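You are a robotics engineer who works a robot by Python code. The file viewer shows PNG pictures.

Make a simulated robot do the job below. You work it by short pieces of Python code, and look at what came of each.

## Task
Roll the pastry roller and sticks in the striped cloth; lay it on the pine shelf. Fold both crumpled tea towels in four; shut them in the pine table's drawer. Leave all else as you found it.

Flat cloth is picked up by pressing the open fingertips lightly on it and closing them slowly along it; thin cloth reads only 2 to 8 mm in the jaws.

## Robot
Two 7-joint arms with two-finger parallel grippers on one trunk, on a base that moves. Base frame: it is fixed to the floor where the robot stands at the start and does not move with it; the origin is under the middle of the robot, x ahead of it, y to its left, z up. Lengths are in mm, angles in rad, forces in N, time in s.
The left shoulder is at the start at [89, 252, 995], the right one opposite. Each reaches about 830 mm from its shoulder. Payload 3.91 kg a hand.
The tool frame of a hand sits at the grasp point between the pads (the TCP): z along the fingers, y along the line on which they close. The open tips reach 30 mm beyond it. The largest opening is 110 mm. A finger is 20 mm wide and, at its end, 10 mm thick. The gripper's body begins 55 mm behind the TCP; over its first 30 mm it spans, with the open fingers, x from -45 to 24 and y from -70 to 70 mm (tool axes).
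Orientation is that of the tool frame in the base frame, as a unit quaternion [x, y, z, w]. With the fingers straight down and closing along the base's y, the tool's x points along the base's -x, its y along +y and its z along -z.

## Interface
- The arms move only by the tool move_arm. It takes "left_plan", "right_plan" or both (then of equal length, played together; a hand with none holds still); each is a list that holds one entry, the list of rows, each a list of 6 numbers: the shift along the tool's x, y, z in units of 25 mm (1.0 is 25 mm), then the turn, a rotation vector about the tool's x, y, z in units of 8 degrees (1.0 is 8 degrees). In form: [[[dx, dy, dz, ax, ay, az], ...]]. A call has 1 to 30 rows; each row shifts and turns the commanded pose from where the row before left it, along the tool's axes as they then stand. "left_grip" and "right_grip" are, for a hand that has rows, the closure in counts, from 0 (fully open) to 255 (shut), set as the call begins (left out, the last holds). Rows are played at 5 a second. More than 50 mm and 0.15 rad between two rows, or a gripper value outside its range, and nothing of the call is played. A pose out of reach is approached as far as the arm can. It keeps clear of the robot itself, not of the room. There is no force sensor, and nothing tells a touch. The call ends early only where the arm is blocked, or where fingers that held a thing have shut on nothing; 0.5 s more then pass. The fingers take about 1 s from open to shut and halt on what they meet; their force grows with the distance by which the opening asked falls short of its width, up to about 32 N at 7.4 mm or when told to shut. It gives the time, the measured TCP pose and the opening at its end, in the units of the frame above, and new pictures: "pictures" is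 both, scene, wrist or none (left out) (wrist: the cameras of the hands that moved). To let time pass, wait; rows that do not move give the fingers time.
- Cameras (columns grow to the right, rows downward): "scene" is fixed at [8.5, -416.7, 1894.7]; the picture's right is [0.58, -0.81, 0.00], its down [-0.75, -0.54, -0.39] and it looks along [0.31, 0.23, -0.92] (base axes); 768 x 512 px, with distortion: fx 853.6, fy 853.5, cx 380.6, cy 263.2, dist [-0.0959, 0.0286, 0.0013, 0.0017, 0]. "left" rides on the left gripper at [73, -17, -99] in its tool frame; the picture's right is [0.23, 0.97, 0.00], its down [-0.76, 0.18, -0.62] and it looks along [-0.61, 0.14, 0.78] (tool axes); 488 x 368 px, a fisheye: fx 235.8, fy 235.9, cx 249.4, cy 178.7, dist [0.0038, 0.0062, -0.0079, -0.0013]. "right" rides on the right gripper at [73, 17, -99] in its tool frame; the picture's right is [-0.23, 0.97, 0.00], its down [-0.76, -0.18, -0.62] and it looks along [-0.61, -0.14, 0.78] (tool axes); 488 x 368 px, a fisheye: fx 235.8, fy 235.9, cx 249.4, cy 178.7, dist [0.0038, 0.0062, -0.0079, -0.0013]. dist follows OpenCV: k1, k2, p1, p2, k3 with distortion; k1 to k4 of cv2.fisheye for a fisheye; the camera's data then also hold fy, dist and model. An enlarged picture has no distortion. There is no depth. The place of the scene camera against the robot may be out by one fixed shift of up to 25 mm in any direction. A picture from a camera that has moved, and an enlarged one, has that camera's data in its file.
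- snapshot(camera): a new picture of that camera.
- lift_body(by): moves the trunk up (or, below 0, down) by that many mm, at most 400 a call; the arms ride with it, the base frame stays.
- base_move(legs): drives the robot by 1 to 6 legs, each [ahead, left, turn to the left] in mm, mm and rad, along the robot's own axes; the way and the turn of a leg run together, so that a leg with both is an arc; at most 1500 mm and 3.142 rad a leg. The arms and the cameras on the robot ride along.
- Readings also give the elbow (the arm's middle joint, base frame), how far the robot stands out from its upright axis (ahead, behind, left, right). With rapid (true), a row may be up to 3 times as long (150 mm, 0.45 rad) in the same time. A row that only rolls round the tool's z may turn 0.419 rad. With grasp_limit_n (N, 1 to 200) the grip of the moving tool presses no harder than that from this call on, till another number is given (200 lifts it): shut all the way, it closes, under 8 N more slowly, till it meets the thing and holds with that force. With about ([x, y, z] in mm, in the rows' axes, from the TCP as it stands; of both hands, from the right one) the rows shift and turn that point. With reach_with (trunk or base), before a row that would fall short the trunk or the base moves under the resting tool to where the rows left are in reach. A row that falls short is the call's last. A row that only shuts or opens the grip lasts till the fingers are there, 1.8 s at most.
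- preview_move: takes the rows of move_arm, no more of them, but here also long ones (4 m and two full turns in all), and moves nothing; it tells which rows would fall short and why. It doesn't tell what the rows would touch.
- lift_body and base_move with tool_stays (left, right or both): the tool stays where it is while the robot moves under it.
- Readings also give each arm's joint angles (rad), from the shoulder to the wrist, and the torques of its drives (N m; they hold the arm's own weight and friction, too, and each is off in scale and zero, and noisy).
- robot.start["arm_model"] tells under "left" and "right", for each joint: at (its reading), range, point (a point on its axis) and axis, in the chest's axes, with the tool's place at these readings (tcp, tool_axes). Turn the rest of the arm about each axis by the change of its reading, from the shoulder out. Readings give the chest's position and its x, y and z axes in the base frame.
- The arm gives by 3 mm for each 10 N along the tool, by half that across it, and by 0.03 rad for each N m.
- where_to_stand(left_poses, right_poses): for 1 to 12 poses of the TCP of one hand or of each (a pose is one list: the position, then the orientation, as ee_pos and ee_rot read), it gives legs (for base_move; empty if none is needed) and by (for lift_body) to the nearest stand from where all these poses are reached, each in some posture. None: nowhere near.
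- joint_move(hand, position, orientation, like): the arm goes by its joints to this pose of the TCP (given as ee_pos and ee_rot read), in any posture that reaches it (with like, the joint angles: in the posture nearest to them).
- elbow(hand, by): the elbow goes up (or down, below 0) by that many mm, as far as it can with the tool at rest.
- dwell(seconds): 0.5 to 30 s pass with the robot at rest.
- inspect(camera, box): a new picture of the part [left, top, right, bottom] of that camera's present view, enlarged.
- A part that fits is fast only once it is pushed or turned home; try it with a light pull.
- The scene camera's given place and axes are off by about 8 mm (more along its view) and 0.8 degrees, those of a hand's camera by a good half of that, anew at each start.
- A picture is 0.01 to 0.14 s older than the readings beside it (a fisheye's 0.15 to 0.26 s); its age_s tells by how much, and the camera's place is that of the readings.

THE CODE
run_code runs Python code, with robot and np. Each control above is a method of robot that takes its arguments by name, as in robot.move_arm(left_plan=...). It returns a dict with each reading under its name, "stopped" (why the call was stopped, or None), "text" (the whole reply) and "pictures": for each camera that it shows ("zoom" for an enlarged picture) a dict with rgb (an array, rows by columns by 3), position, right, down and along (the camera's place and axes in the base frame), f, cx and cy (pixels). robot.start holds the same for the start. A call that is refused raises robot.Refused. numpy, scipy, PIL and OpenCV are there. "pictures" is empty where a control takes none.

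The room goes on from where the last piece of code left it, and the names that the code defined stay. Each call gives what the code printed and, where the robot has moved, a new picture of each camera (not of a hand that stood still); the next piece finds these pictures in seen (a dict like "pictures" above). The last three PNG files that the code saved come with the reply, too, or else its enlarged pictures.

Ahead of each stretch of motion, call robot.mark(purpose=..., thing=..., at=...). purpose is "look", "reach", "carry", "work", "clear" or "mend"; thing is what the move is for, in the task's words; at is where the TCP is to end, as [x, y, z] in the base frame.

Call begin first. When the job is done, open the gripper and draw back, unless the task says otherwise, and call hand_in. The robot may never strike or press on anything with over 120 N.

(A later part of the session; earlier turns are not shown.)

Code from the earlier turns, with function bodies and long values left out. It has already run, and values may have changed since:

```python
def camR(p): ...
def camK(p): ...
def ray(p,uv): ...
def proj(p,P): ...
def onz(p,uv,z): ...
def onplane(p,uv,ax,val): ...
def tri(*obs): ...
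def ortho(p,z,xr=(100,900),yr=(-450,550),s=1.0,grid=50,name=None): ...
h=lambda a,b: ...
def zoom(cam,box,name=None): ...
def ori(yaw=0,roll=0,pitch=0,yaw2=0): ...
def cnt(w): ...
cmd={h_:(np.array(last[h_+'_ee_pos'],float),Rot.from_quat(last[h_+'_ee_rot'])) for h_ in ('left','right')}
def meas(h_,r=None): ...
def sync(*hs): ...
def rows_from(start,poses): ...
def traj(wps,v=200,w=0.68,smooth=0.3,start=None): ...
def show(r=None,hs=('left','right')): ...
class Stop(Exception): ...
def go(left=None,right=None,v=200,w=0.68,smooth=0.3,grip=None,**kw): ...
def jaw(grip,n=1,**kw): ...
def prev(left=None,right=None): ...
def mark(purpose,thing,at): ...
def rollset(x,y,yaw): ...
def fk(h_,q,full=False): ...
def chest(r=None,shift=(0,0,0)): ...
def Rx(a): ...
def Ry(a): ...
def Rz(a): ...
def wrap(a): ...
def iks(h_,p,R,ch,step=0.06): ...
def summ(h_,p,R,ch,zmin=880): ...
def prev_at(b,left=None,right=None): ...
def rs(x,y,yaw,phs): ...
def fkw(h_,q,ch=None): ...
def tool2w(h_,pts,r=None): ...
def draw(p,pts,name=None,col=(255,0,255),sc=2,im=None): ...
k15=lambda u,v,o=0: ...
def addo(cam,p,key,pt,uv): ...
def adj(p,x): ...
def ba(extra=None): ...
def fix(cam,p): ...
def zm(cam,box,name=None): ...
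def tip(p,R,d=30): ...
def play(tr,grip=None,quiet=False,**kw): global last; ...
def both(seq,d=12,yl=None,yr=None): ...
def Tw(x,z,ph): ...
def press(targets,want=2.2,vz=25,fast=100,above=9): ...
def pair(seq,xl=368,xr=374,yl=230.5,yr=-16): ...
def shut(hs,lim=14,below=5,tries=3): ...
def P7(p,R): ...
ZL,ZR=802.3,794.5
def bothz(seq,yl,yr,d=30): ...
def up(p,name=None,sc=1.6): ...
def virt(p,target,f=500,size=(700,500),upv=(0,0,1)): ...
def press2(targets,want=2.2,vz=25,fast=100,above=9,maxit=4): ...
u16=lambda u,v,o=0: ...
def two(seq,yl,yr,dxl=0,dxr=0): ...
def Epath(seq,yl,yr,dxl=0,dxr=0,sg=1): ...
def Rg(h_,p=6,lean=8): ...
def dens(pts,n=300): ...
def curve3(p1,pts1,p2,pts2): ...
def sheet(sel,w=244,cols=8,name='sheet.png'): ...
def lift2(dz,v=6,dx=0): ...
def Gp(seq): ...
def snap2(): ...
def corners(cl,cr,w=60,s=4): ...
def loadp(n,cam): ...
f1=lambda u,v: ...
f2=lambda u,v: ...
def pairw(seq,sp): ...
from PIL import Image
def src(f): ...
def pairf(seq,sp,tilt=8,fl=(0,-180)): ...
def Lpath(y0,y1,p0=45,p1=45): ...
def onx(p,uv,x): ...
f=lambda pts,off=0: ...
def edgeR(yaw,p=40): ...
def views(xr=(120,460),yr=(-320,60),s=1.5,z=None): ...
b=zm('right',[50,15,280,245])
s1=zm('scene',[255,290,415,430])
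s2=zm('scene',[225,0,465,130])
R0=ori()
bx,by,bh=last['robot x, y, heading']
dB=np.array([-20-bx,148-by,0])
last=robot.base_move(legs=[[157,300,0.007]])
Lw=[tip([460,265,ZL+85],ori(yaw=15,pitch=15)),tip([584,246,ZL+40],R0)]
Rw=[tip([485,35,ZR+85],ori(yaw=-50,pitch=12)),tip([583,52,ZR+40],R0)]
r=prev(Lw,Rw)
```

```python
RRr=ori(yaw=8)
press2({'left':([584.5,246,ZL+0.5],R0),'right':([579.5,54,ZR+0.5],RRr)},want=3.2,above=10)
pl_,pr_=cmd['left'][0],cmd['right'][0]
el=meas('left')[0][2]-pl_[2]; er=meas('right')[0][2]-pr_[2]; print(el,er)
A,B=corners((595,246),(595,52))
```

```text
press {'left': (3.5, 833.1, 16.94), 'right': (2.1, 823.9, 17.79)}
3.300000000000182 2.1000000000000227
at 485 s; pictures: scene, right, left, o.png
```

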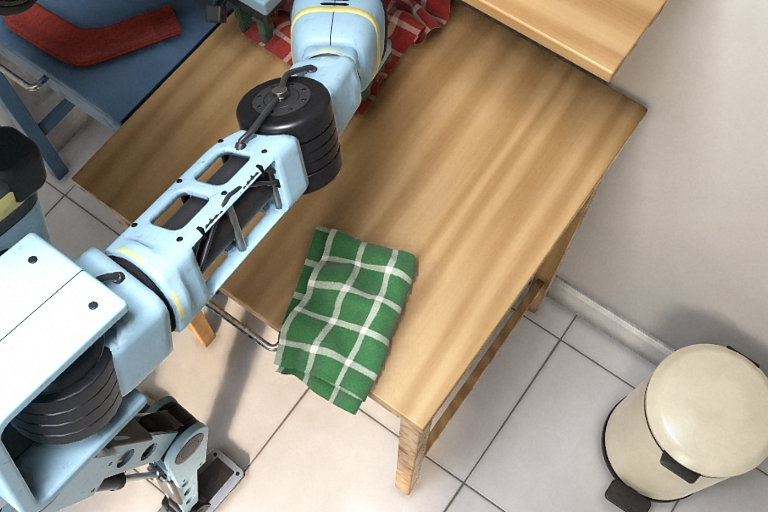

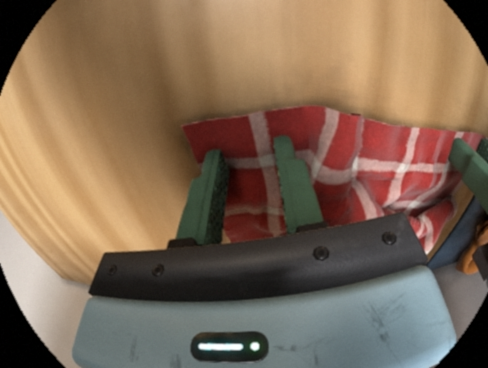

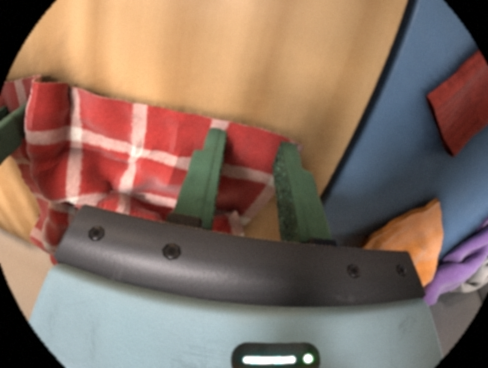

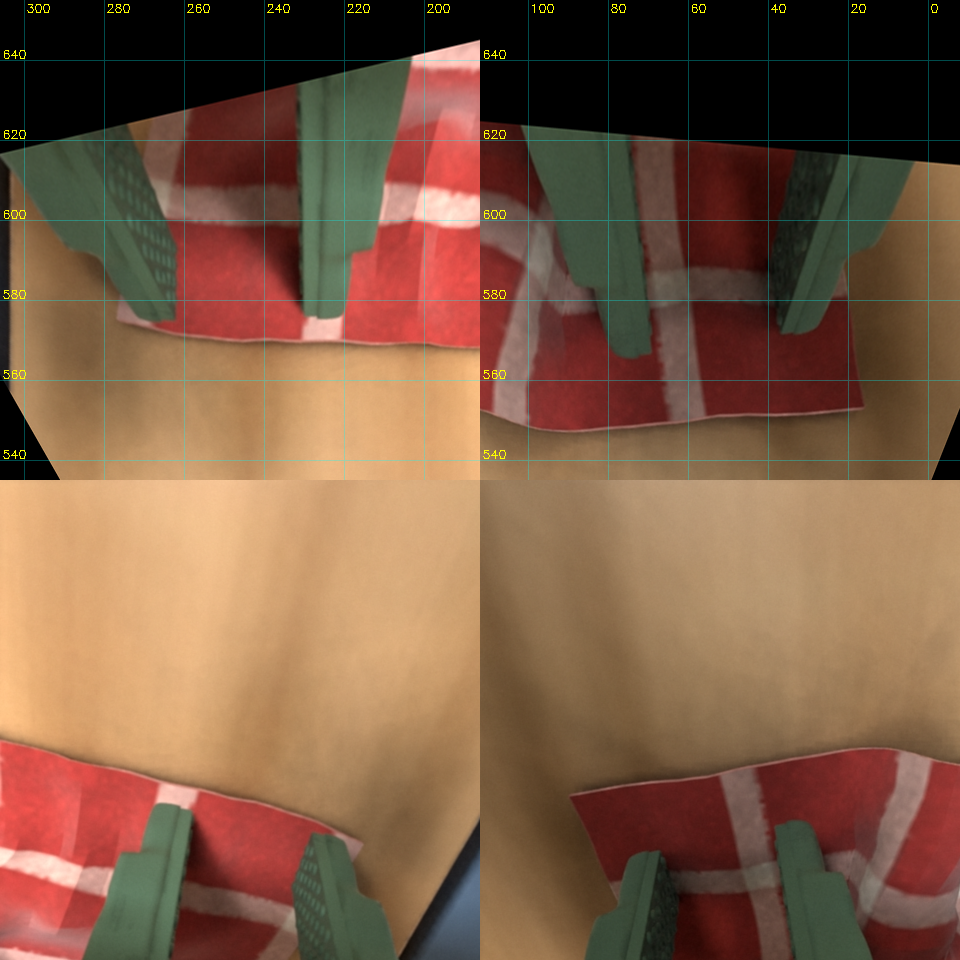

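```python
RRr=ori(yaw=4)
go(left=[(cmd['left'][0]+[0,0,9],None),tip([581.5,251,ZL+6],R0),tip([581.5,251,ZL-2.4],R0)],right=[(cmd['right'][0]+[0,0,9],None),tip([563,42,ZR+6],RRr),tip([563,42,ZR-3.6],RRr)],v=[50,70,25],smooth=0.15)
A,B=corners((590,250),(580,45))
```

```text
left: pos [581.5 251.7 833.2] err [0.  0.7 3.3] rot err [-0.1 -0.3  0.3] w 31.5 elbow [323.1, 373.0, 1138.9]
     q [1.583, -0.031, -1.991, 0.515, -1.328, 1.155, -2.597] tq [18.74, -0.84, 3.79, -0.98, 0.1, -0.22, 0.04]
  right: pos [563.2  42.1 824.2] err [0.2 0.1 3.3] rot err [ 0.  -0.3  0.2] w 31.9 elbow [328.9, -112.0, 1142.0]
     q [1.59, 0.14, -1.934, 0.801, -1.466, 1.124, -2.527] tq [16.43, -1.12, 5.21, -1.51, 0.15, 0.09, -0.06]
  t 486.2 stopped None chest [-15.6, 156.7, 1235.1] base [-24.0, 159.1, 0.008]
at 486 s; pictures: scene, right, left, o.png
```

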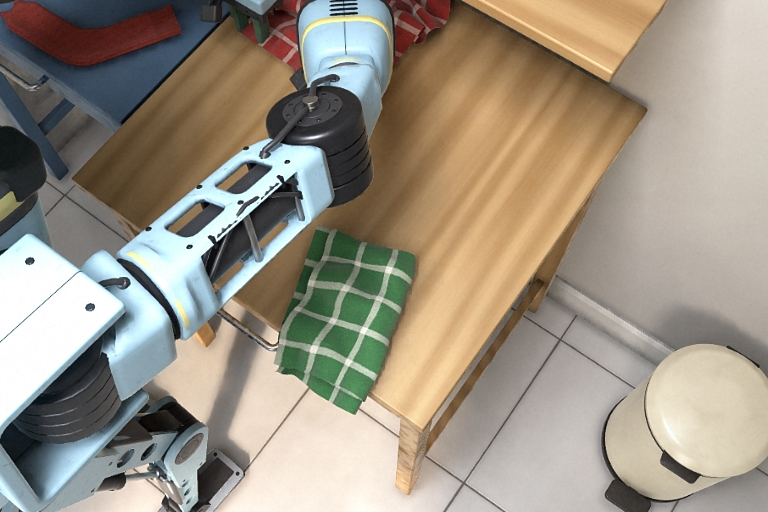

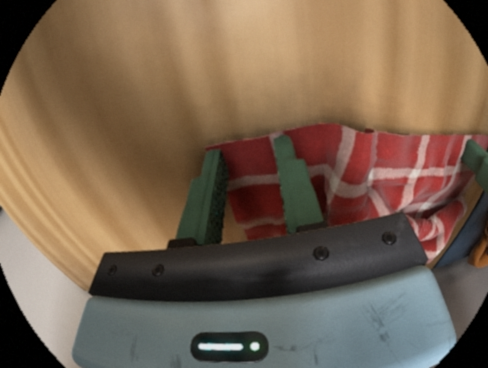

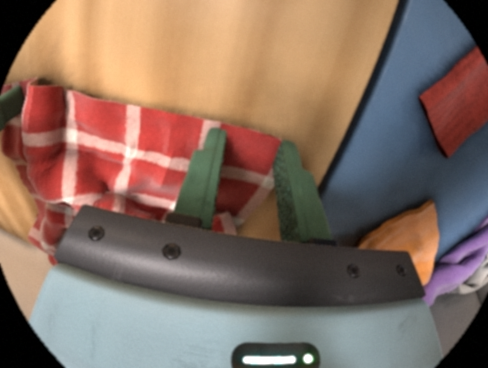

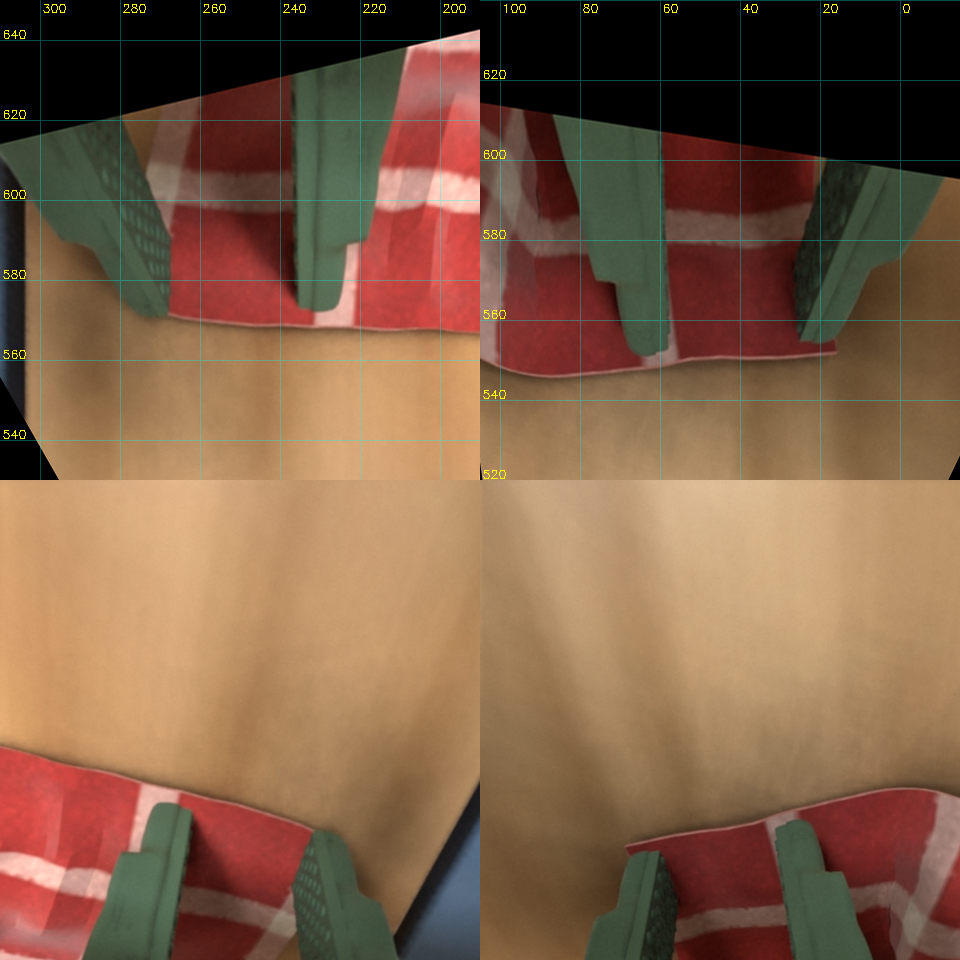

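```python
pl_,pr_=cmd['left'][0],cmd['right'][0]
go(left=[(pl_+[0,-12,0],None)],right=[(pr_+[-0.8,12,0],None)],v=16,grip={'left':0,'right':0},grasp_limit_n=10,quiet=True)
shut(('left','right'),15,5); show()
a=zm('left',[200,95,312,207]); b=zm('right',[190,105,302,217])
Image.fromarray(np.hstack([a['rgb'],b['rgb']])).save('o.png')
```

```text
widths [2.3, 2.3]
  left: pos [581.5 240.5 833.3] err [0.  1.5 3.4] rot err [ 0.1 -0.5  0.3] w 2.3 elbow [319.9, 359.9, 1135.9]
     q [1.573, -0.072, -1.988, 0.464, -1.33, 1.166, -2.602] tq [17.85, -2.45, 3.56, 0.08, 0.21, -0.27, 0.09]
  right: pos [562.4  53.2 824.1] err [ 0.2 -0.8  3.2] rot err [-0.2 -0.1  0. ] w 2.3 elbow [329.1, -102.2, 1141.0]
     q [1.588, 0.112, -1.93, 0.778, -1.468, 1.134, -2.517] tq [16.09, -1.45, 4.91, -1.13, 0.27, -0.11, -0.02]
  t 489.6 stopped None chest [-15.3, 156.8, 1234.8] base [-23.9, 159.1, 0.008]
at 490 s; pictures: scene, right, left, o.png
```

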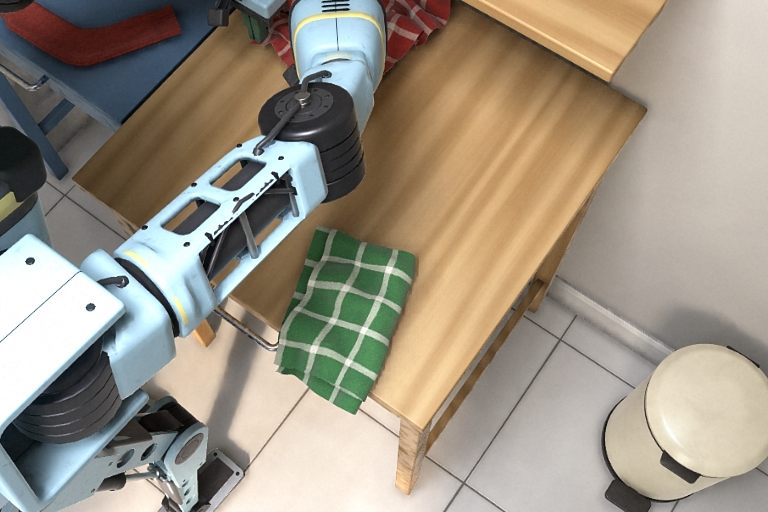

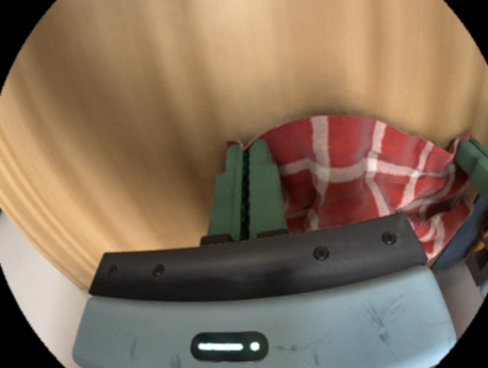

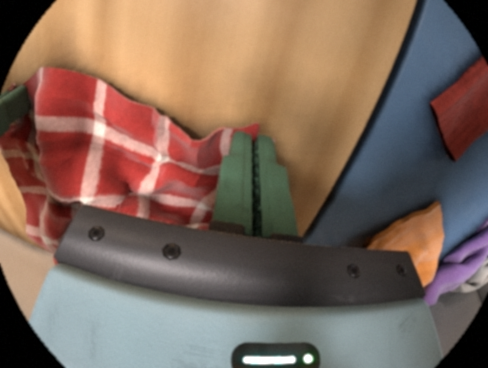

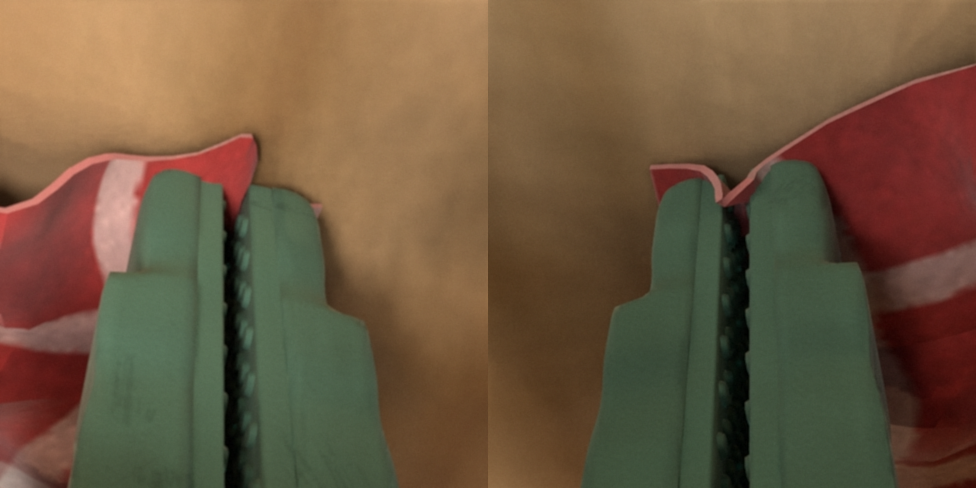

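```python
SP=209
def two2(seq,sp=SP):
    L=[];R_=[]
    for x,yc,h,p in seq:
        L.append(tip((x,yc+sp/2,ZL+h),ori(pitch=p))); R_.append(tip((x,yc-sp/2,ZR+3+h),ori(pitch=p)))
    return L,R_
Lw,Rw=two2([(480,150,80,15),(410,160,280,30),(348,178,450,30)])
Lw=[tip((570,245,ZL+30),R0)]+Lw; Rw=[tip((558,48,ZR+30),ori(yaw=3))]+Rw
mark('work','red tea towel, lift and spread',Lw[-1][0])
r=prev(Lw,Rw)
if 'every row' in r['text']:
    go(left=Lw,right=Rw,v=[80,170,200,200],grasp_limit_n=15)
```

```text
every row is in reach
  left: pos [ 333.   283.2 1277.8] err [ 0.   0.7 -0.5] rot err [ 0.1  0.3 -0.2] w 2.1 elbow [198.9, 589.0, 1431.0]
     q [2.635, 0.656, -1.642, 2.211, -1.325, 1.515, -1.609] tq [12.42, -1.41, 6.53, -4.93, -0.41, 0.04, 0.13]
  right: pos [ 332.1   74.5 1272.1] err [-0.9  1.  -1.4] rot err [-0.3 -0.1  0.1] w 2.3 elbow [222.9, -233.0, 1443.2]
     q [2.62, 0.522, -1.628, 2.169, -1.339, 1.51, -1.504] tq [11.28, 0.12, 6.96, -6.22, -0.46, 0.19, -0.03]
  t 493.5 stopped None chest [-13.2, 156.8, 1234.1] base [-23.9, 159.1, 0.008]
at 494 s; pictures: scene, right, left
```

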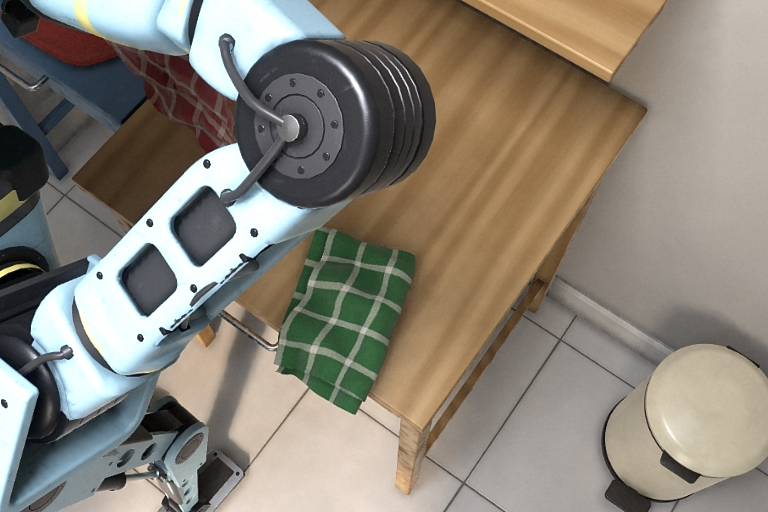

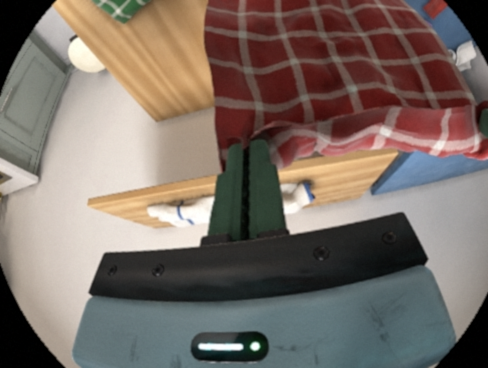

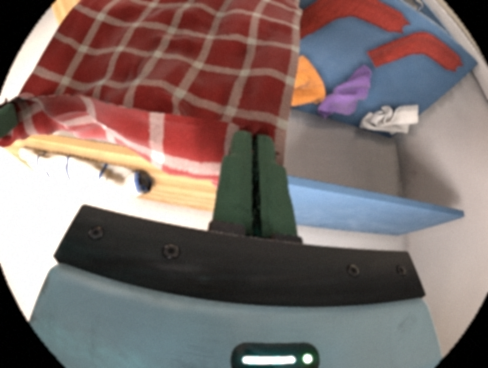

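```python
a=zm('left',[20,0,280,200]); b=zm('right',[215,0,475,200])
Image.fromarray(np.hstack([a['rgb'],b['rgb']])).resize((1600,int(1600*a['rgb'].shape[0]/(2*a['rgb'].shape[1]))),Image.LANCZOS).save('o.png')
```

```text
at 496 s; pictures: o.png
```

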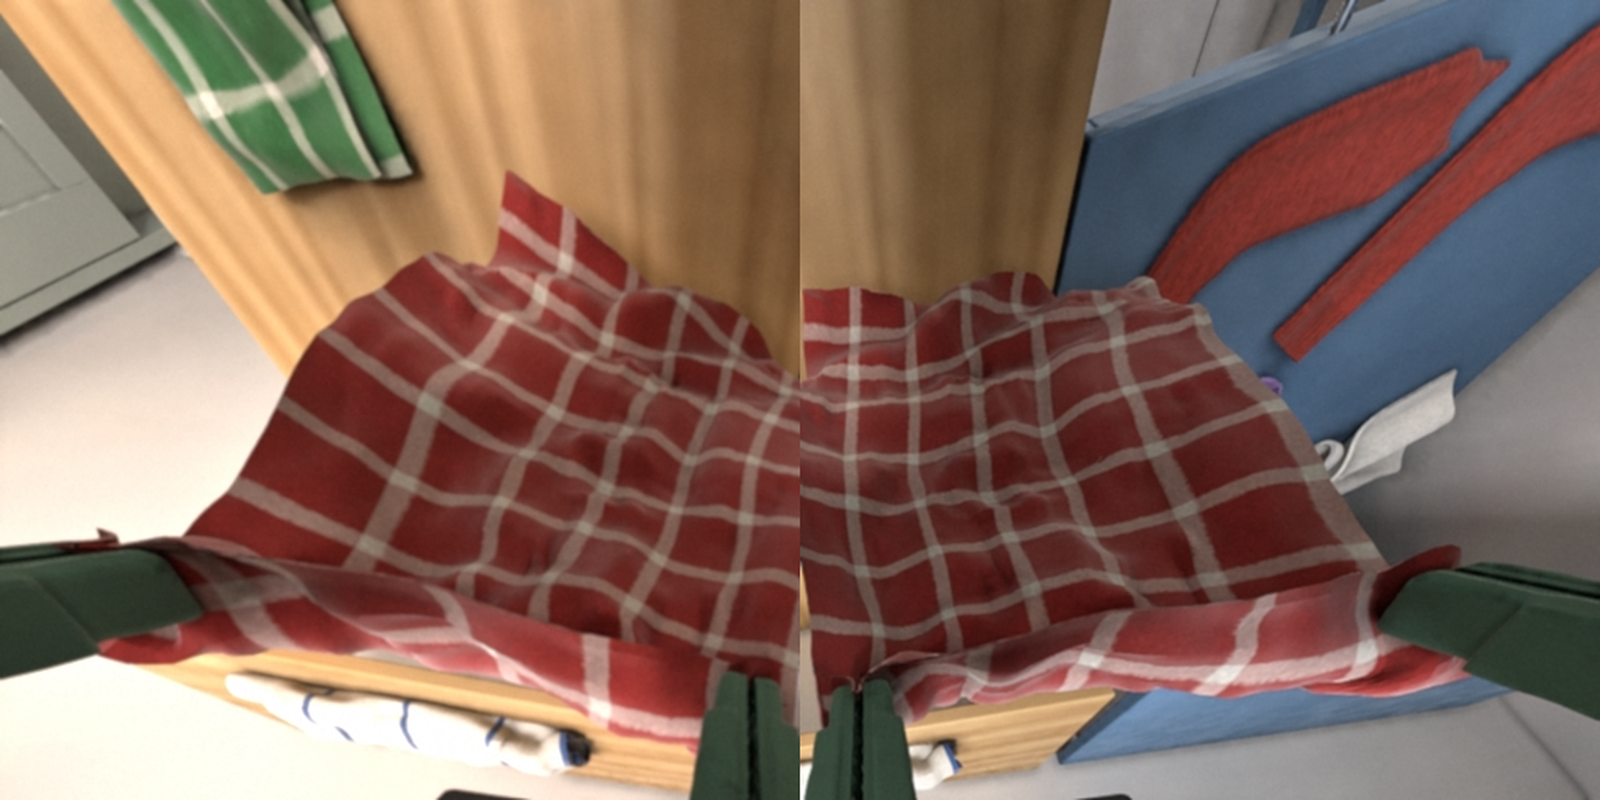

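```python
mark('work','red tea towel, draw flat over the table edge',[150,254,ZL+300])
last=robot.base_move(legs=[[-156,-57,-0.008]]); sync(); show()
Lw,Rw=two2([(140,150,435,25),(140,150,270,25),(260,150,235,25),(380,150,210,25),(420,150,200,25)])
prev(Lw,Rw)
V=views(xr=(60,400),yr=(-60,340),s=1.3)
```

```text
left: pos [ 181.4  222.6 1277.7] err [0. 0. 0.] rot err [0. 0. 0.] w 2.1 elbow [49.0, 530.0, 1431.9]
     q [2.637, 0.654, -1.644, 2.213, -1.326, 1.513, -1.609] tq [11.42, -1.35, 6.85, -4.83, -0.41, -0.04, 0.02]
  right: pos [ 178.6   13.8 1272.1] err [0. 0. 0.] rot err [0. 0. 0.] w 2.3 elbow [65.9, -292.9, 1444.3]
     q [2.618, 0.522, -1.63, 2.169, -1.34, 1.508, -1.504] tq [10.59, 0.49, 6.83, -6.03, -0.51, 0.18, -0.03]
  t 497.9 stopped None chest [-166.6, 99.1, 1234.1] base [-175.9, 100.3, -0.006]
left hand would fall short: row 2, 3 (row 2: joint 4 at its end (1 is at the shoulder); short by 93.0 mm and 0.0 rad; another posture of the arm reaches the last pose; with reach_with the robot looks for a place from which the rows are in reach)
right hand would fall short: row 1 (row 1: the arm would meet the robot's body; short by 50.0 mm and 0.087 rad; another posture of the arm reaches the last pose; with reach_with the robot looks for a place from which the rows are in reach)
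at 498 s; pictures: scene, right, left, o.png
```

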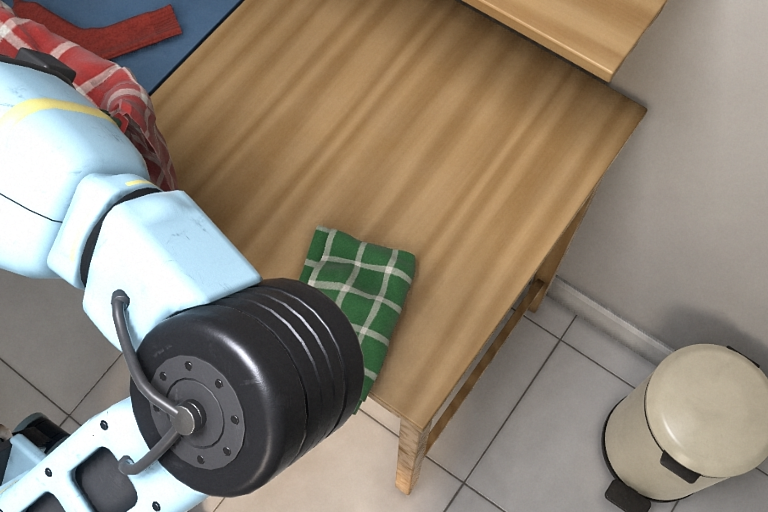

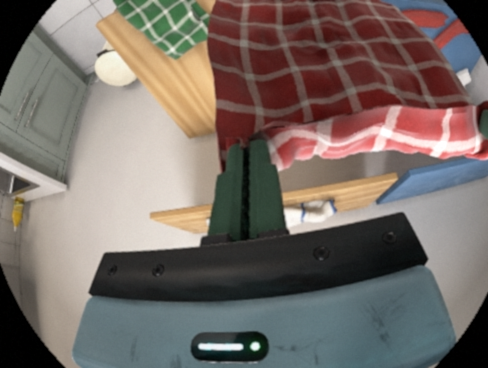

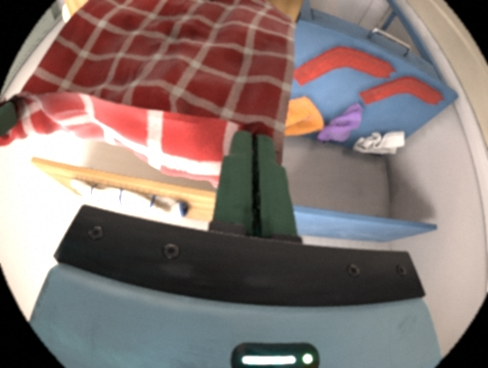

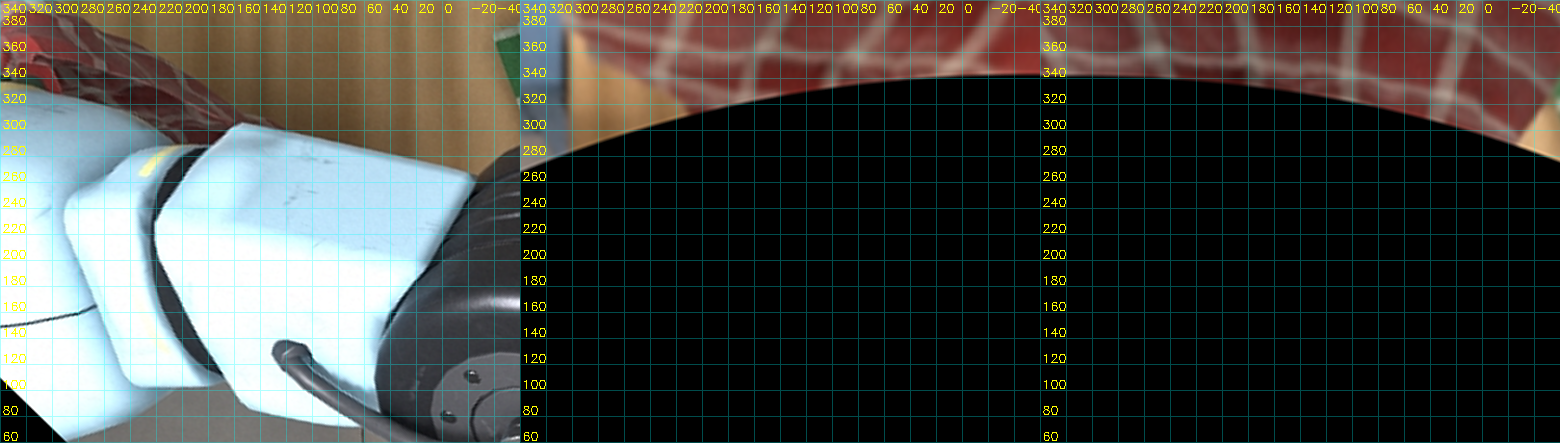

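```python
for seq in [[(150,150,435,0),(145,150,270,0),(260,150,235,5),(380,150,210,15),(410,150,200,15)],
            [(150,145,435,-8),(140,150,270,-8),(260,150,235,0),(380,150,210,15),(410,150,200,15)],
            [(165,140,440,5),(160,145,350,0),(160,150,270,0),(260,150,235,5),(380,150,210,15),(410,150,200,15)]]:
    prev(*two2(seq))
# where does the towel hang: side edges seen by the two hand cameras
pl=fix('left',robot.snapshot(camera='left')['pictures']['left']); pr=fix('right',robot.snapshot(camera='right')['pictures']['right'])
Image.fromarray(np.hstack([pl['rgb'],pr['rgb']])).resize((1952,736),Image.LANCZOS).save('o.png')
```

```text
right hand would fall short: row 1 (row 1: the arm would meet the robot's body; short by 31.0 mm and 0.367 rad; another posture of the arm reaches the last pose; with reach_with the robot looks for a place from which the rows are in reach)
every row is in reach
every row is in reach
at 500 s; pictures: scene, o.png
```

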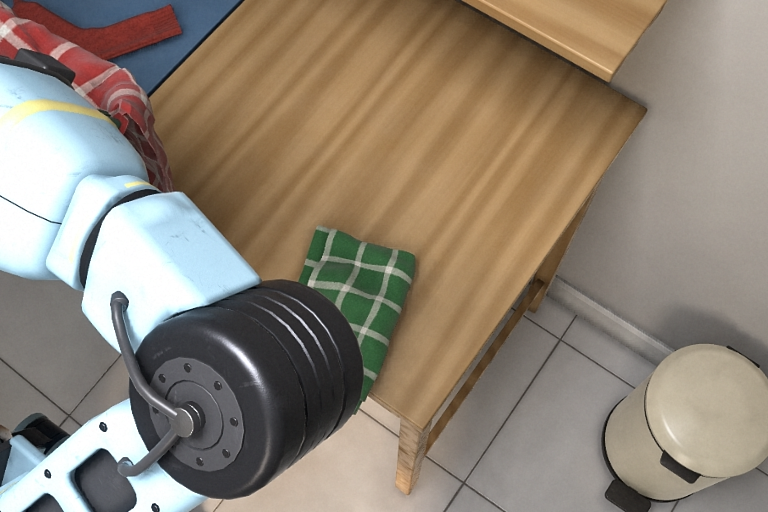

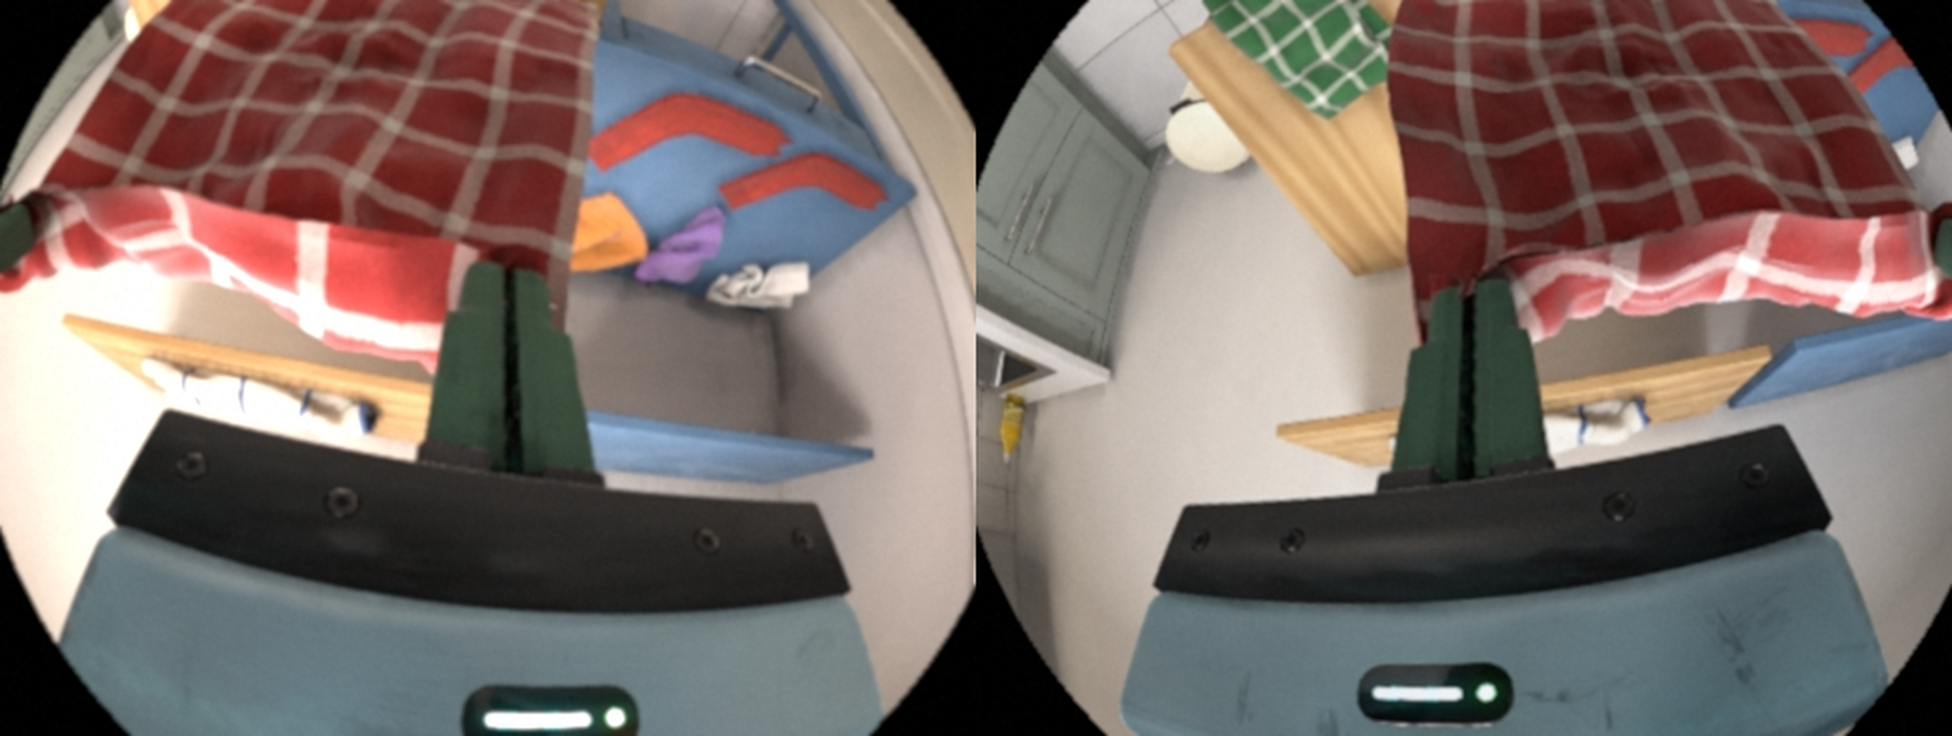

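```python
Lw,Rw=two2([(150,145,437,-8),(142,150,340,-8),(150,150,255,-6),(240,150,215,0),(345,150,200,8)])
r=prev(Lw,Rw)
if 'every row' in r['text']:
    go(left=Lw,right=Rw,v=[120,150,150,130,120],w=0.55)
    V=views(xr=(100,440),yr=(-60,340),s=1.3)
```

```text
every row is in reach
  left: pos [ 340.8  254.9 1032.3] err [-0.   0.4  0.3] rot err [-0.   0.2  0.1] w 2.1 elbow [144.1, 502.1, 1289.1]
     q [2.061, 0.559, -1.923, 1.679, -1.517, 1.265, -2.039] tq [19.17, -0.02, 9.16, -0.58, -0.28, -0.13, 0.13]
  right: pos [ 339.4   45.8 1027.1] err [-1.4  0.3 -0.1] rot err [-0.  -0.   0.1] w 2.1 elbow [172.0, -217.9, 1294.1]
     q [2.058, 0.276, -1.936, 1.532, -1.463, 1.236, -1.925] tq [18.88, 1.51, 8.6, -2.72, -0.25, -0.06, 0.0]
  t 507.0 stopped None chest [-167.6, 99.0, 1234.7] base [-176.1, 100.2, -0.006]
at 507 s; pictures: scene, right, left, o.png
```

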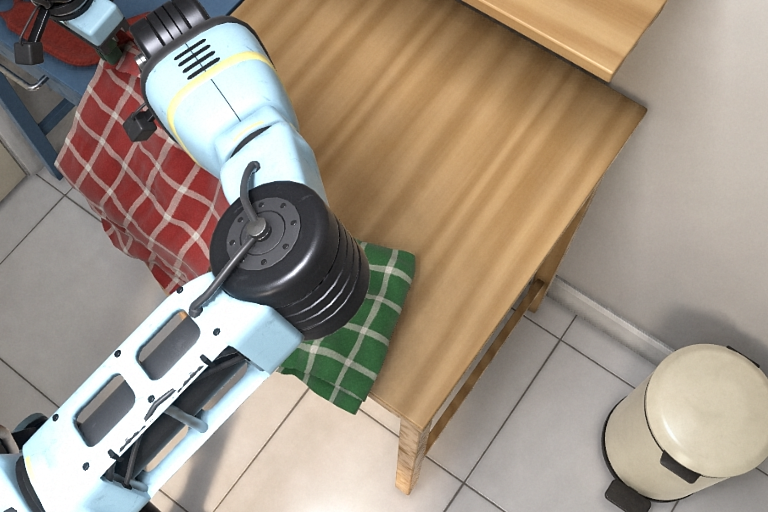

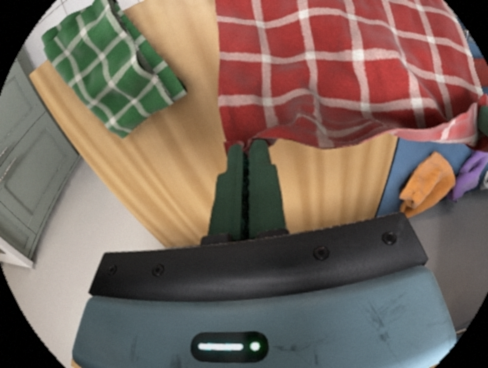

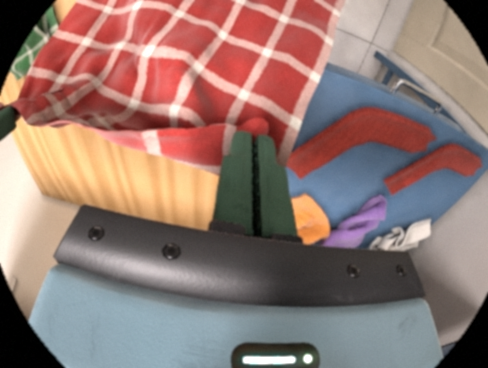

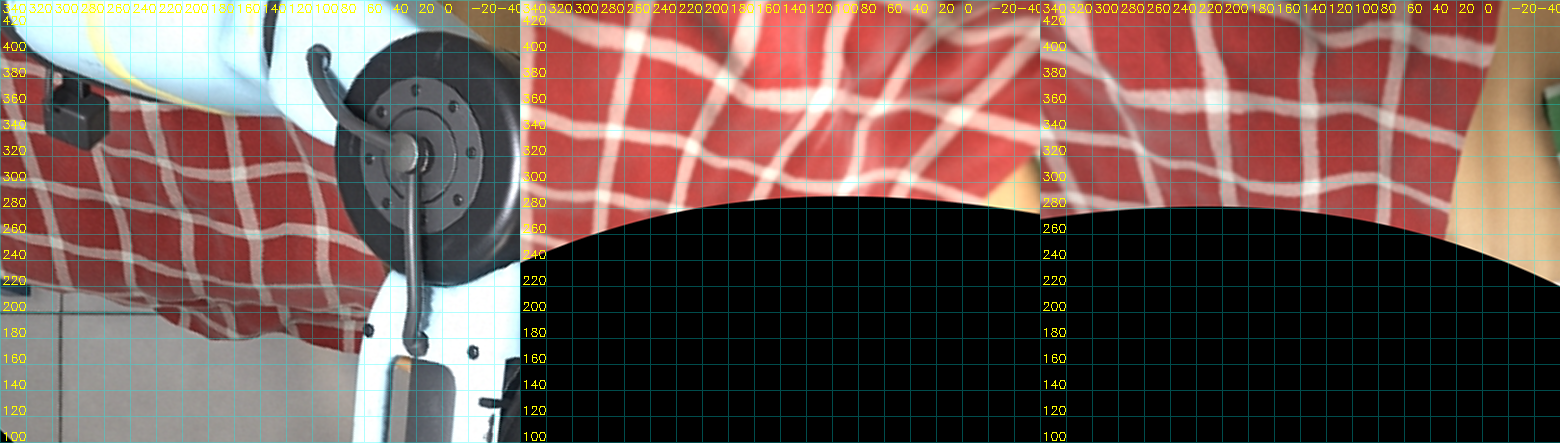

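```python
s1=zm('scene',[20,20,270,310]); a=zm('left',[200,0,380,180]); b=zm('right',[150,0,330,180])
h_=732
def rs(im,h): return np.array(Image.fromarray(im).resize((int(h*im.shape[1]/im.shape[0]),h),Image.LANCZOS))
Image.fromarray(np.hstack([rs(s1['rgb'],h_),np.vstack([rs(a['rgb'],366),rs(b['rgb'],366)])])).save('o.png')
print(s1['rgb'].shape)
```

```text
(512, 768, 3)
at 509 s; pictures: o.png
```

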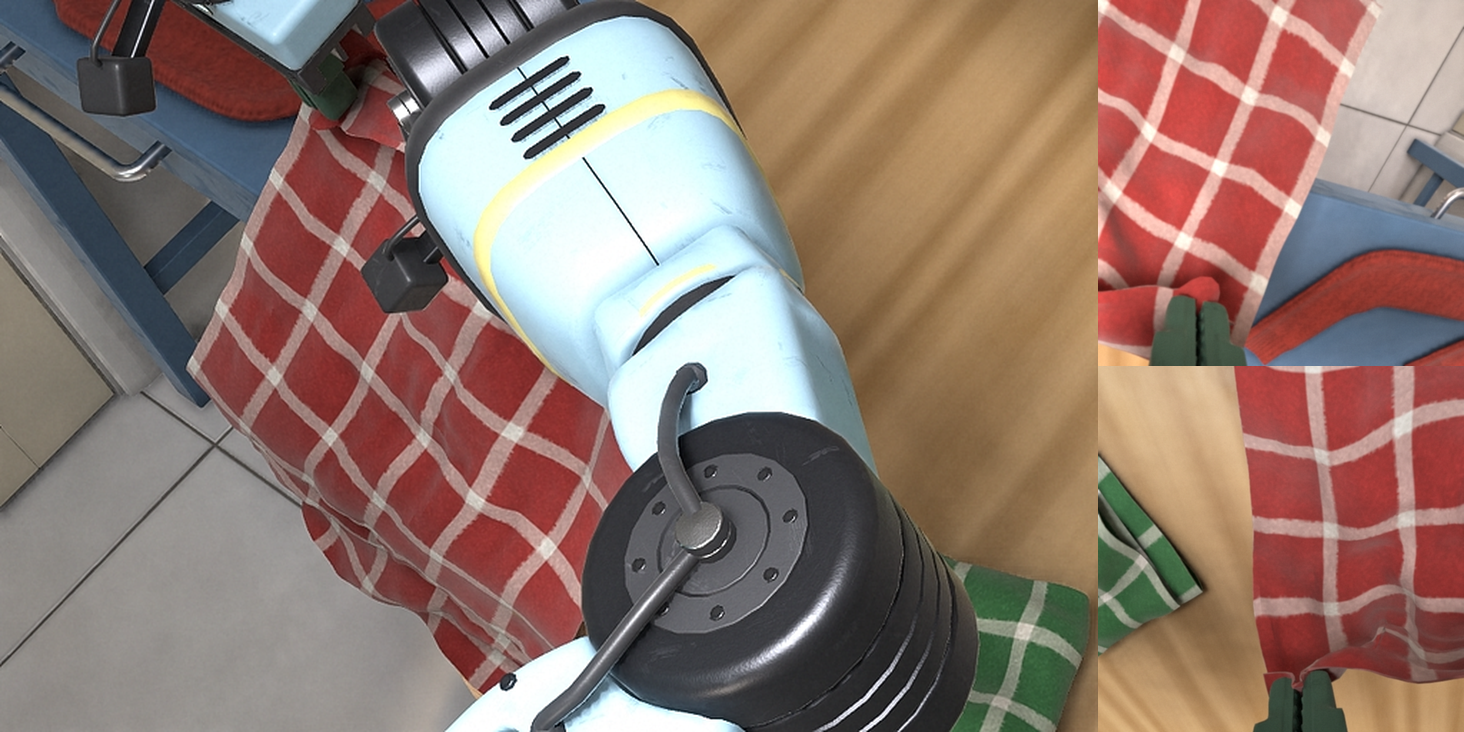

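```python
Lw,Rw=two2([(415,138,192,8)])
r=prev(Lw,Rw)
if 'every row' in r['text']:
    go(left=Lw,right=Rw,v=90)
    V=views(xr=(100,440),yr=(-60,340),s=1.3)
```

```text
every row is in reach
  left: pos [ 410.1  242.1 1025. ] err [-0.7 -0.4  1. ] rot err [-0.  -0.3  0.1] w 2.1 elbow [167.1, 455.1, 1270.1]
     q [1.983, 0.407, -1.887, 1.325, -1.482, 1.272, -2.234] tq [20.85, -0.26, 8.23, -1.27, -0.04, -0.14, 0.04]
  right: pos [ 409.7   33.5 1019.2] err [-1.1  0.  -0. ] rot err [-0.  -0.   0.1] w 2.1 elbow [181.0, -190.8, 1269.0]
     q [1.974, 0.197, -1.909, 1.187, -1.431, 1.262, -2.178] tq [20.27, 0.86, 7.97, -2.83, -0.24, -0.09, 0.02]
  t 510.6 stopped None chest [-167.8, 98.9, 1234.7] base [-176.1, 100.2, -0.006]
at 511 s; pictures: scene, right, left, o.png
```

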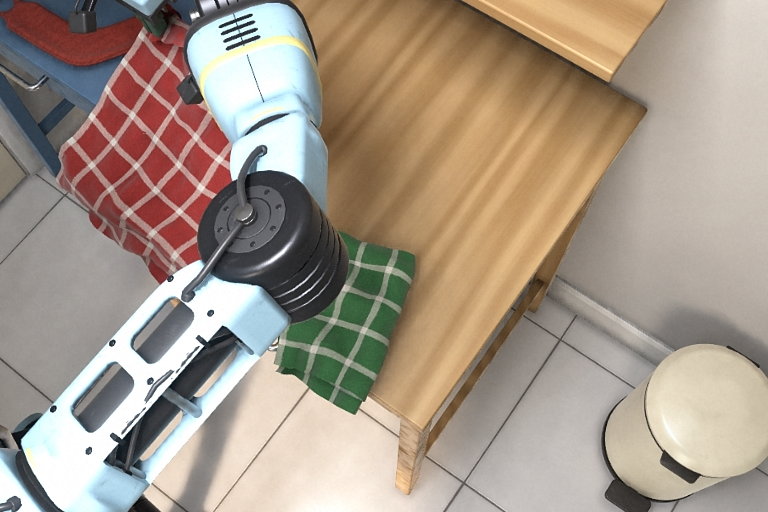

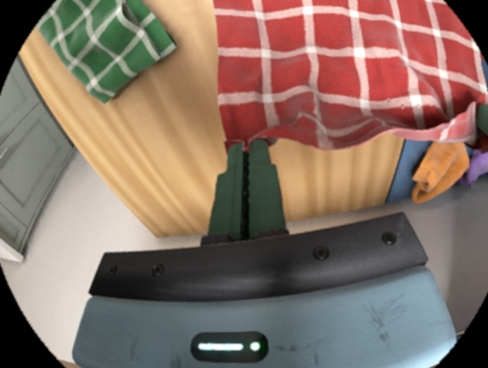

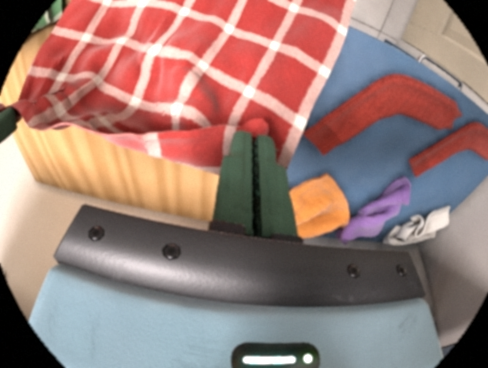

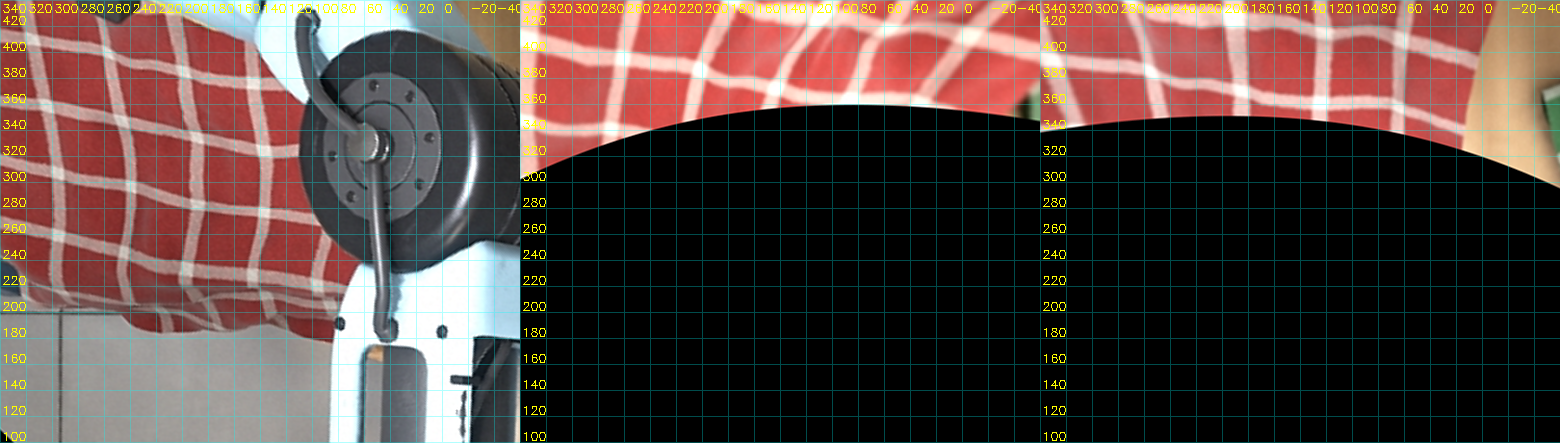

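```python
Lw=[tip((462,226,ZL+186),ori(pitch=22,yaw2=4))]; Rw=[tip((486,19,ZR+3+198),ori(pitch=22,yaw2=4))]
print(np.linalg.norm(Lw[0][0]-Rw[0][0]-[0,0,5]))
r=prev(Lw,Rw)
if 'every row' in r['text']:
    go(left=Lw,right=Rw,v=80)
    S=fix('scene',robot.snapshot(camera='scene')['pictures']['scene'])
    s1=zm('scene',[20,60,320,310]); ortho(s1,802,(120,440),(-40,380),2.2,20,'o.png');
```

```text
208.74347894006175
every row is in reach
  left: pos [ 449.7  224.6 1017.3] err [-1.1 -0.6  1.2] rot err [ 0.  -0.3  0.1] w 2.1 elbow [172.8, 436.0, 1270.8]
     q [1.993, 0.344, -1.965, 1.318, -1.689, 1.094, -2.023] tq [21.06, -0.01, 8.75, -1.82, -0.23, -0.19, 0.01]
  right: pos [ 473.3   18.4 1023.5] err [-1.5  0.2  0.2] rot err [ 0.  -0.1  0.1] w 2.1 elbow [180.9, -193.0, 1263.1]
     q [1.962, 0.202, -1.932, 1.108, -1.602, 1.072, -2.253] tq [21.28, 1.28, 7.63, -2.96, -0.34, -0.2, 0.01]
  t 512.7 stopped None chest [-167.6, 98.9, 1234.4] base [-176.1, 100.2, -0.006]
at 513 s; pictures: scene, right, left, o.png
```

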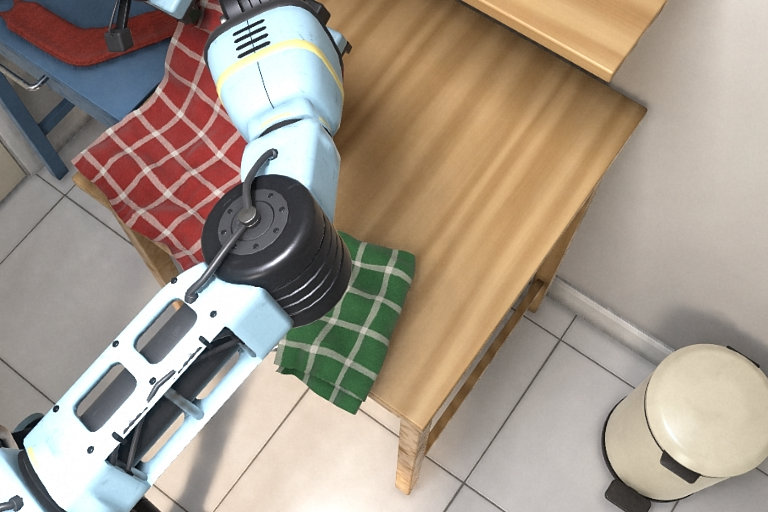

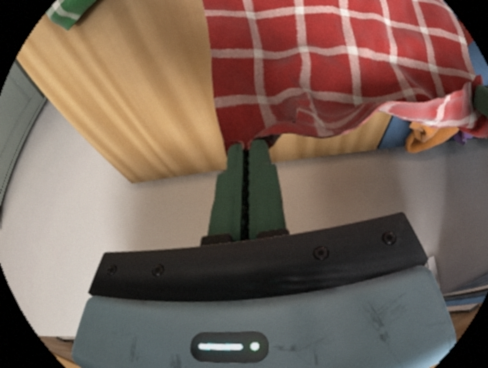

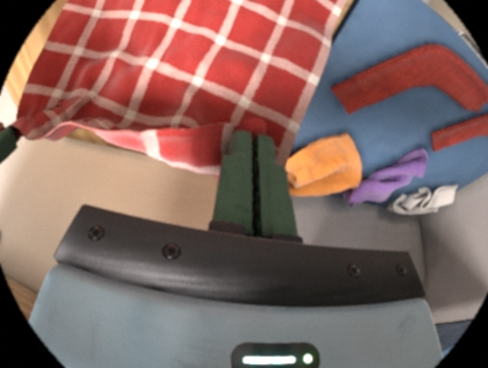

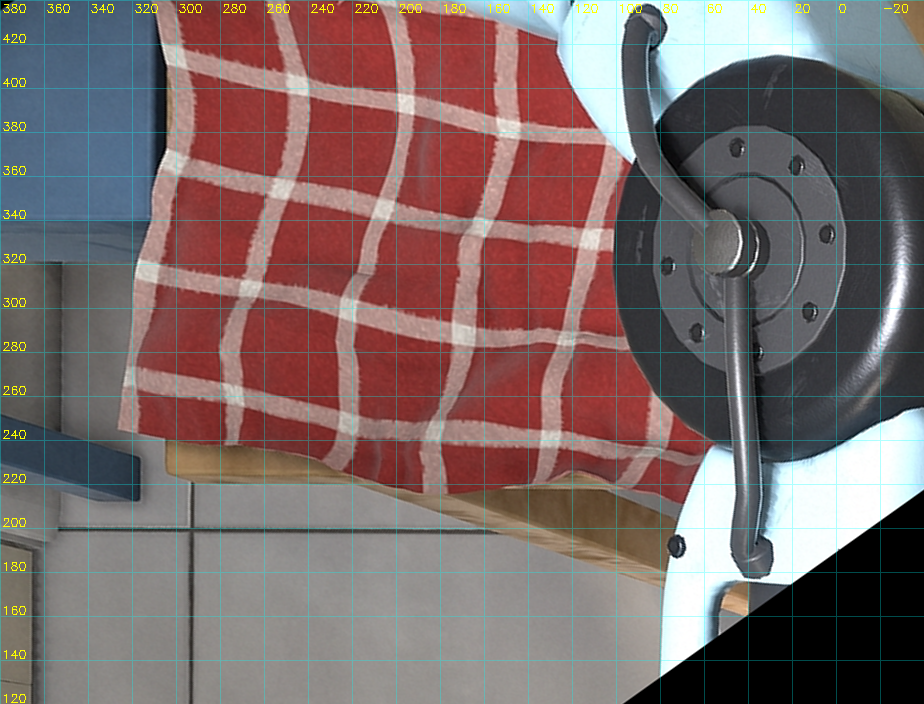

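```python
s2=zm('scene',[60,0,270,180]); a=zm('left',[220,0,400,180])
Image.fromarray(np.hstack([rs(s2['rgb'],680),rs(a['rgb'],680)])).save('o.png'); print(rs(s2['rgb'],680).shape)
```

```text
(680, 1020, 3)
at 513 s; pictures: o.png
```

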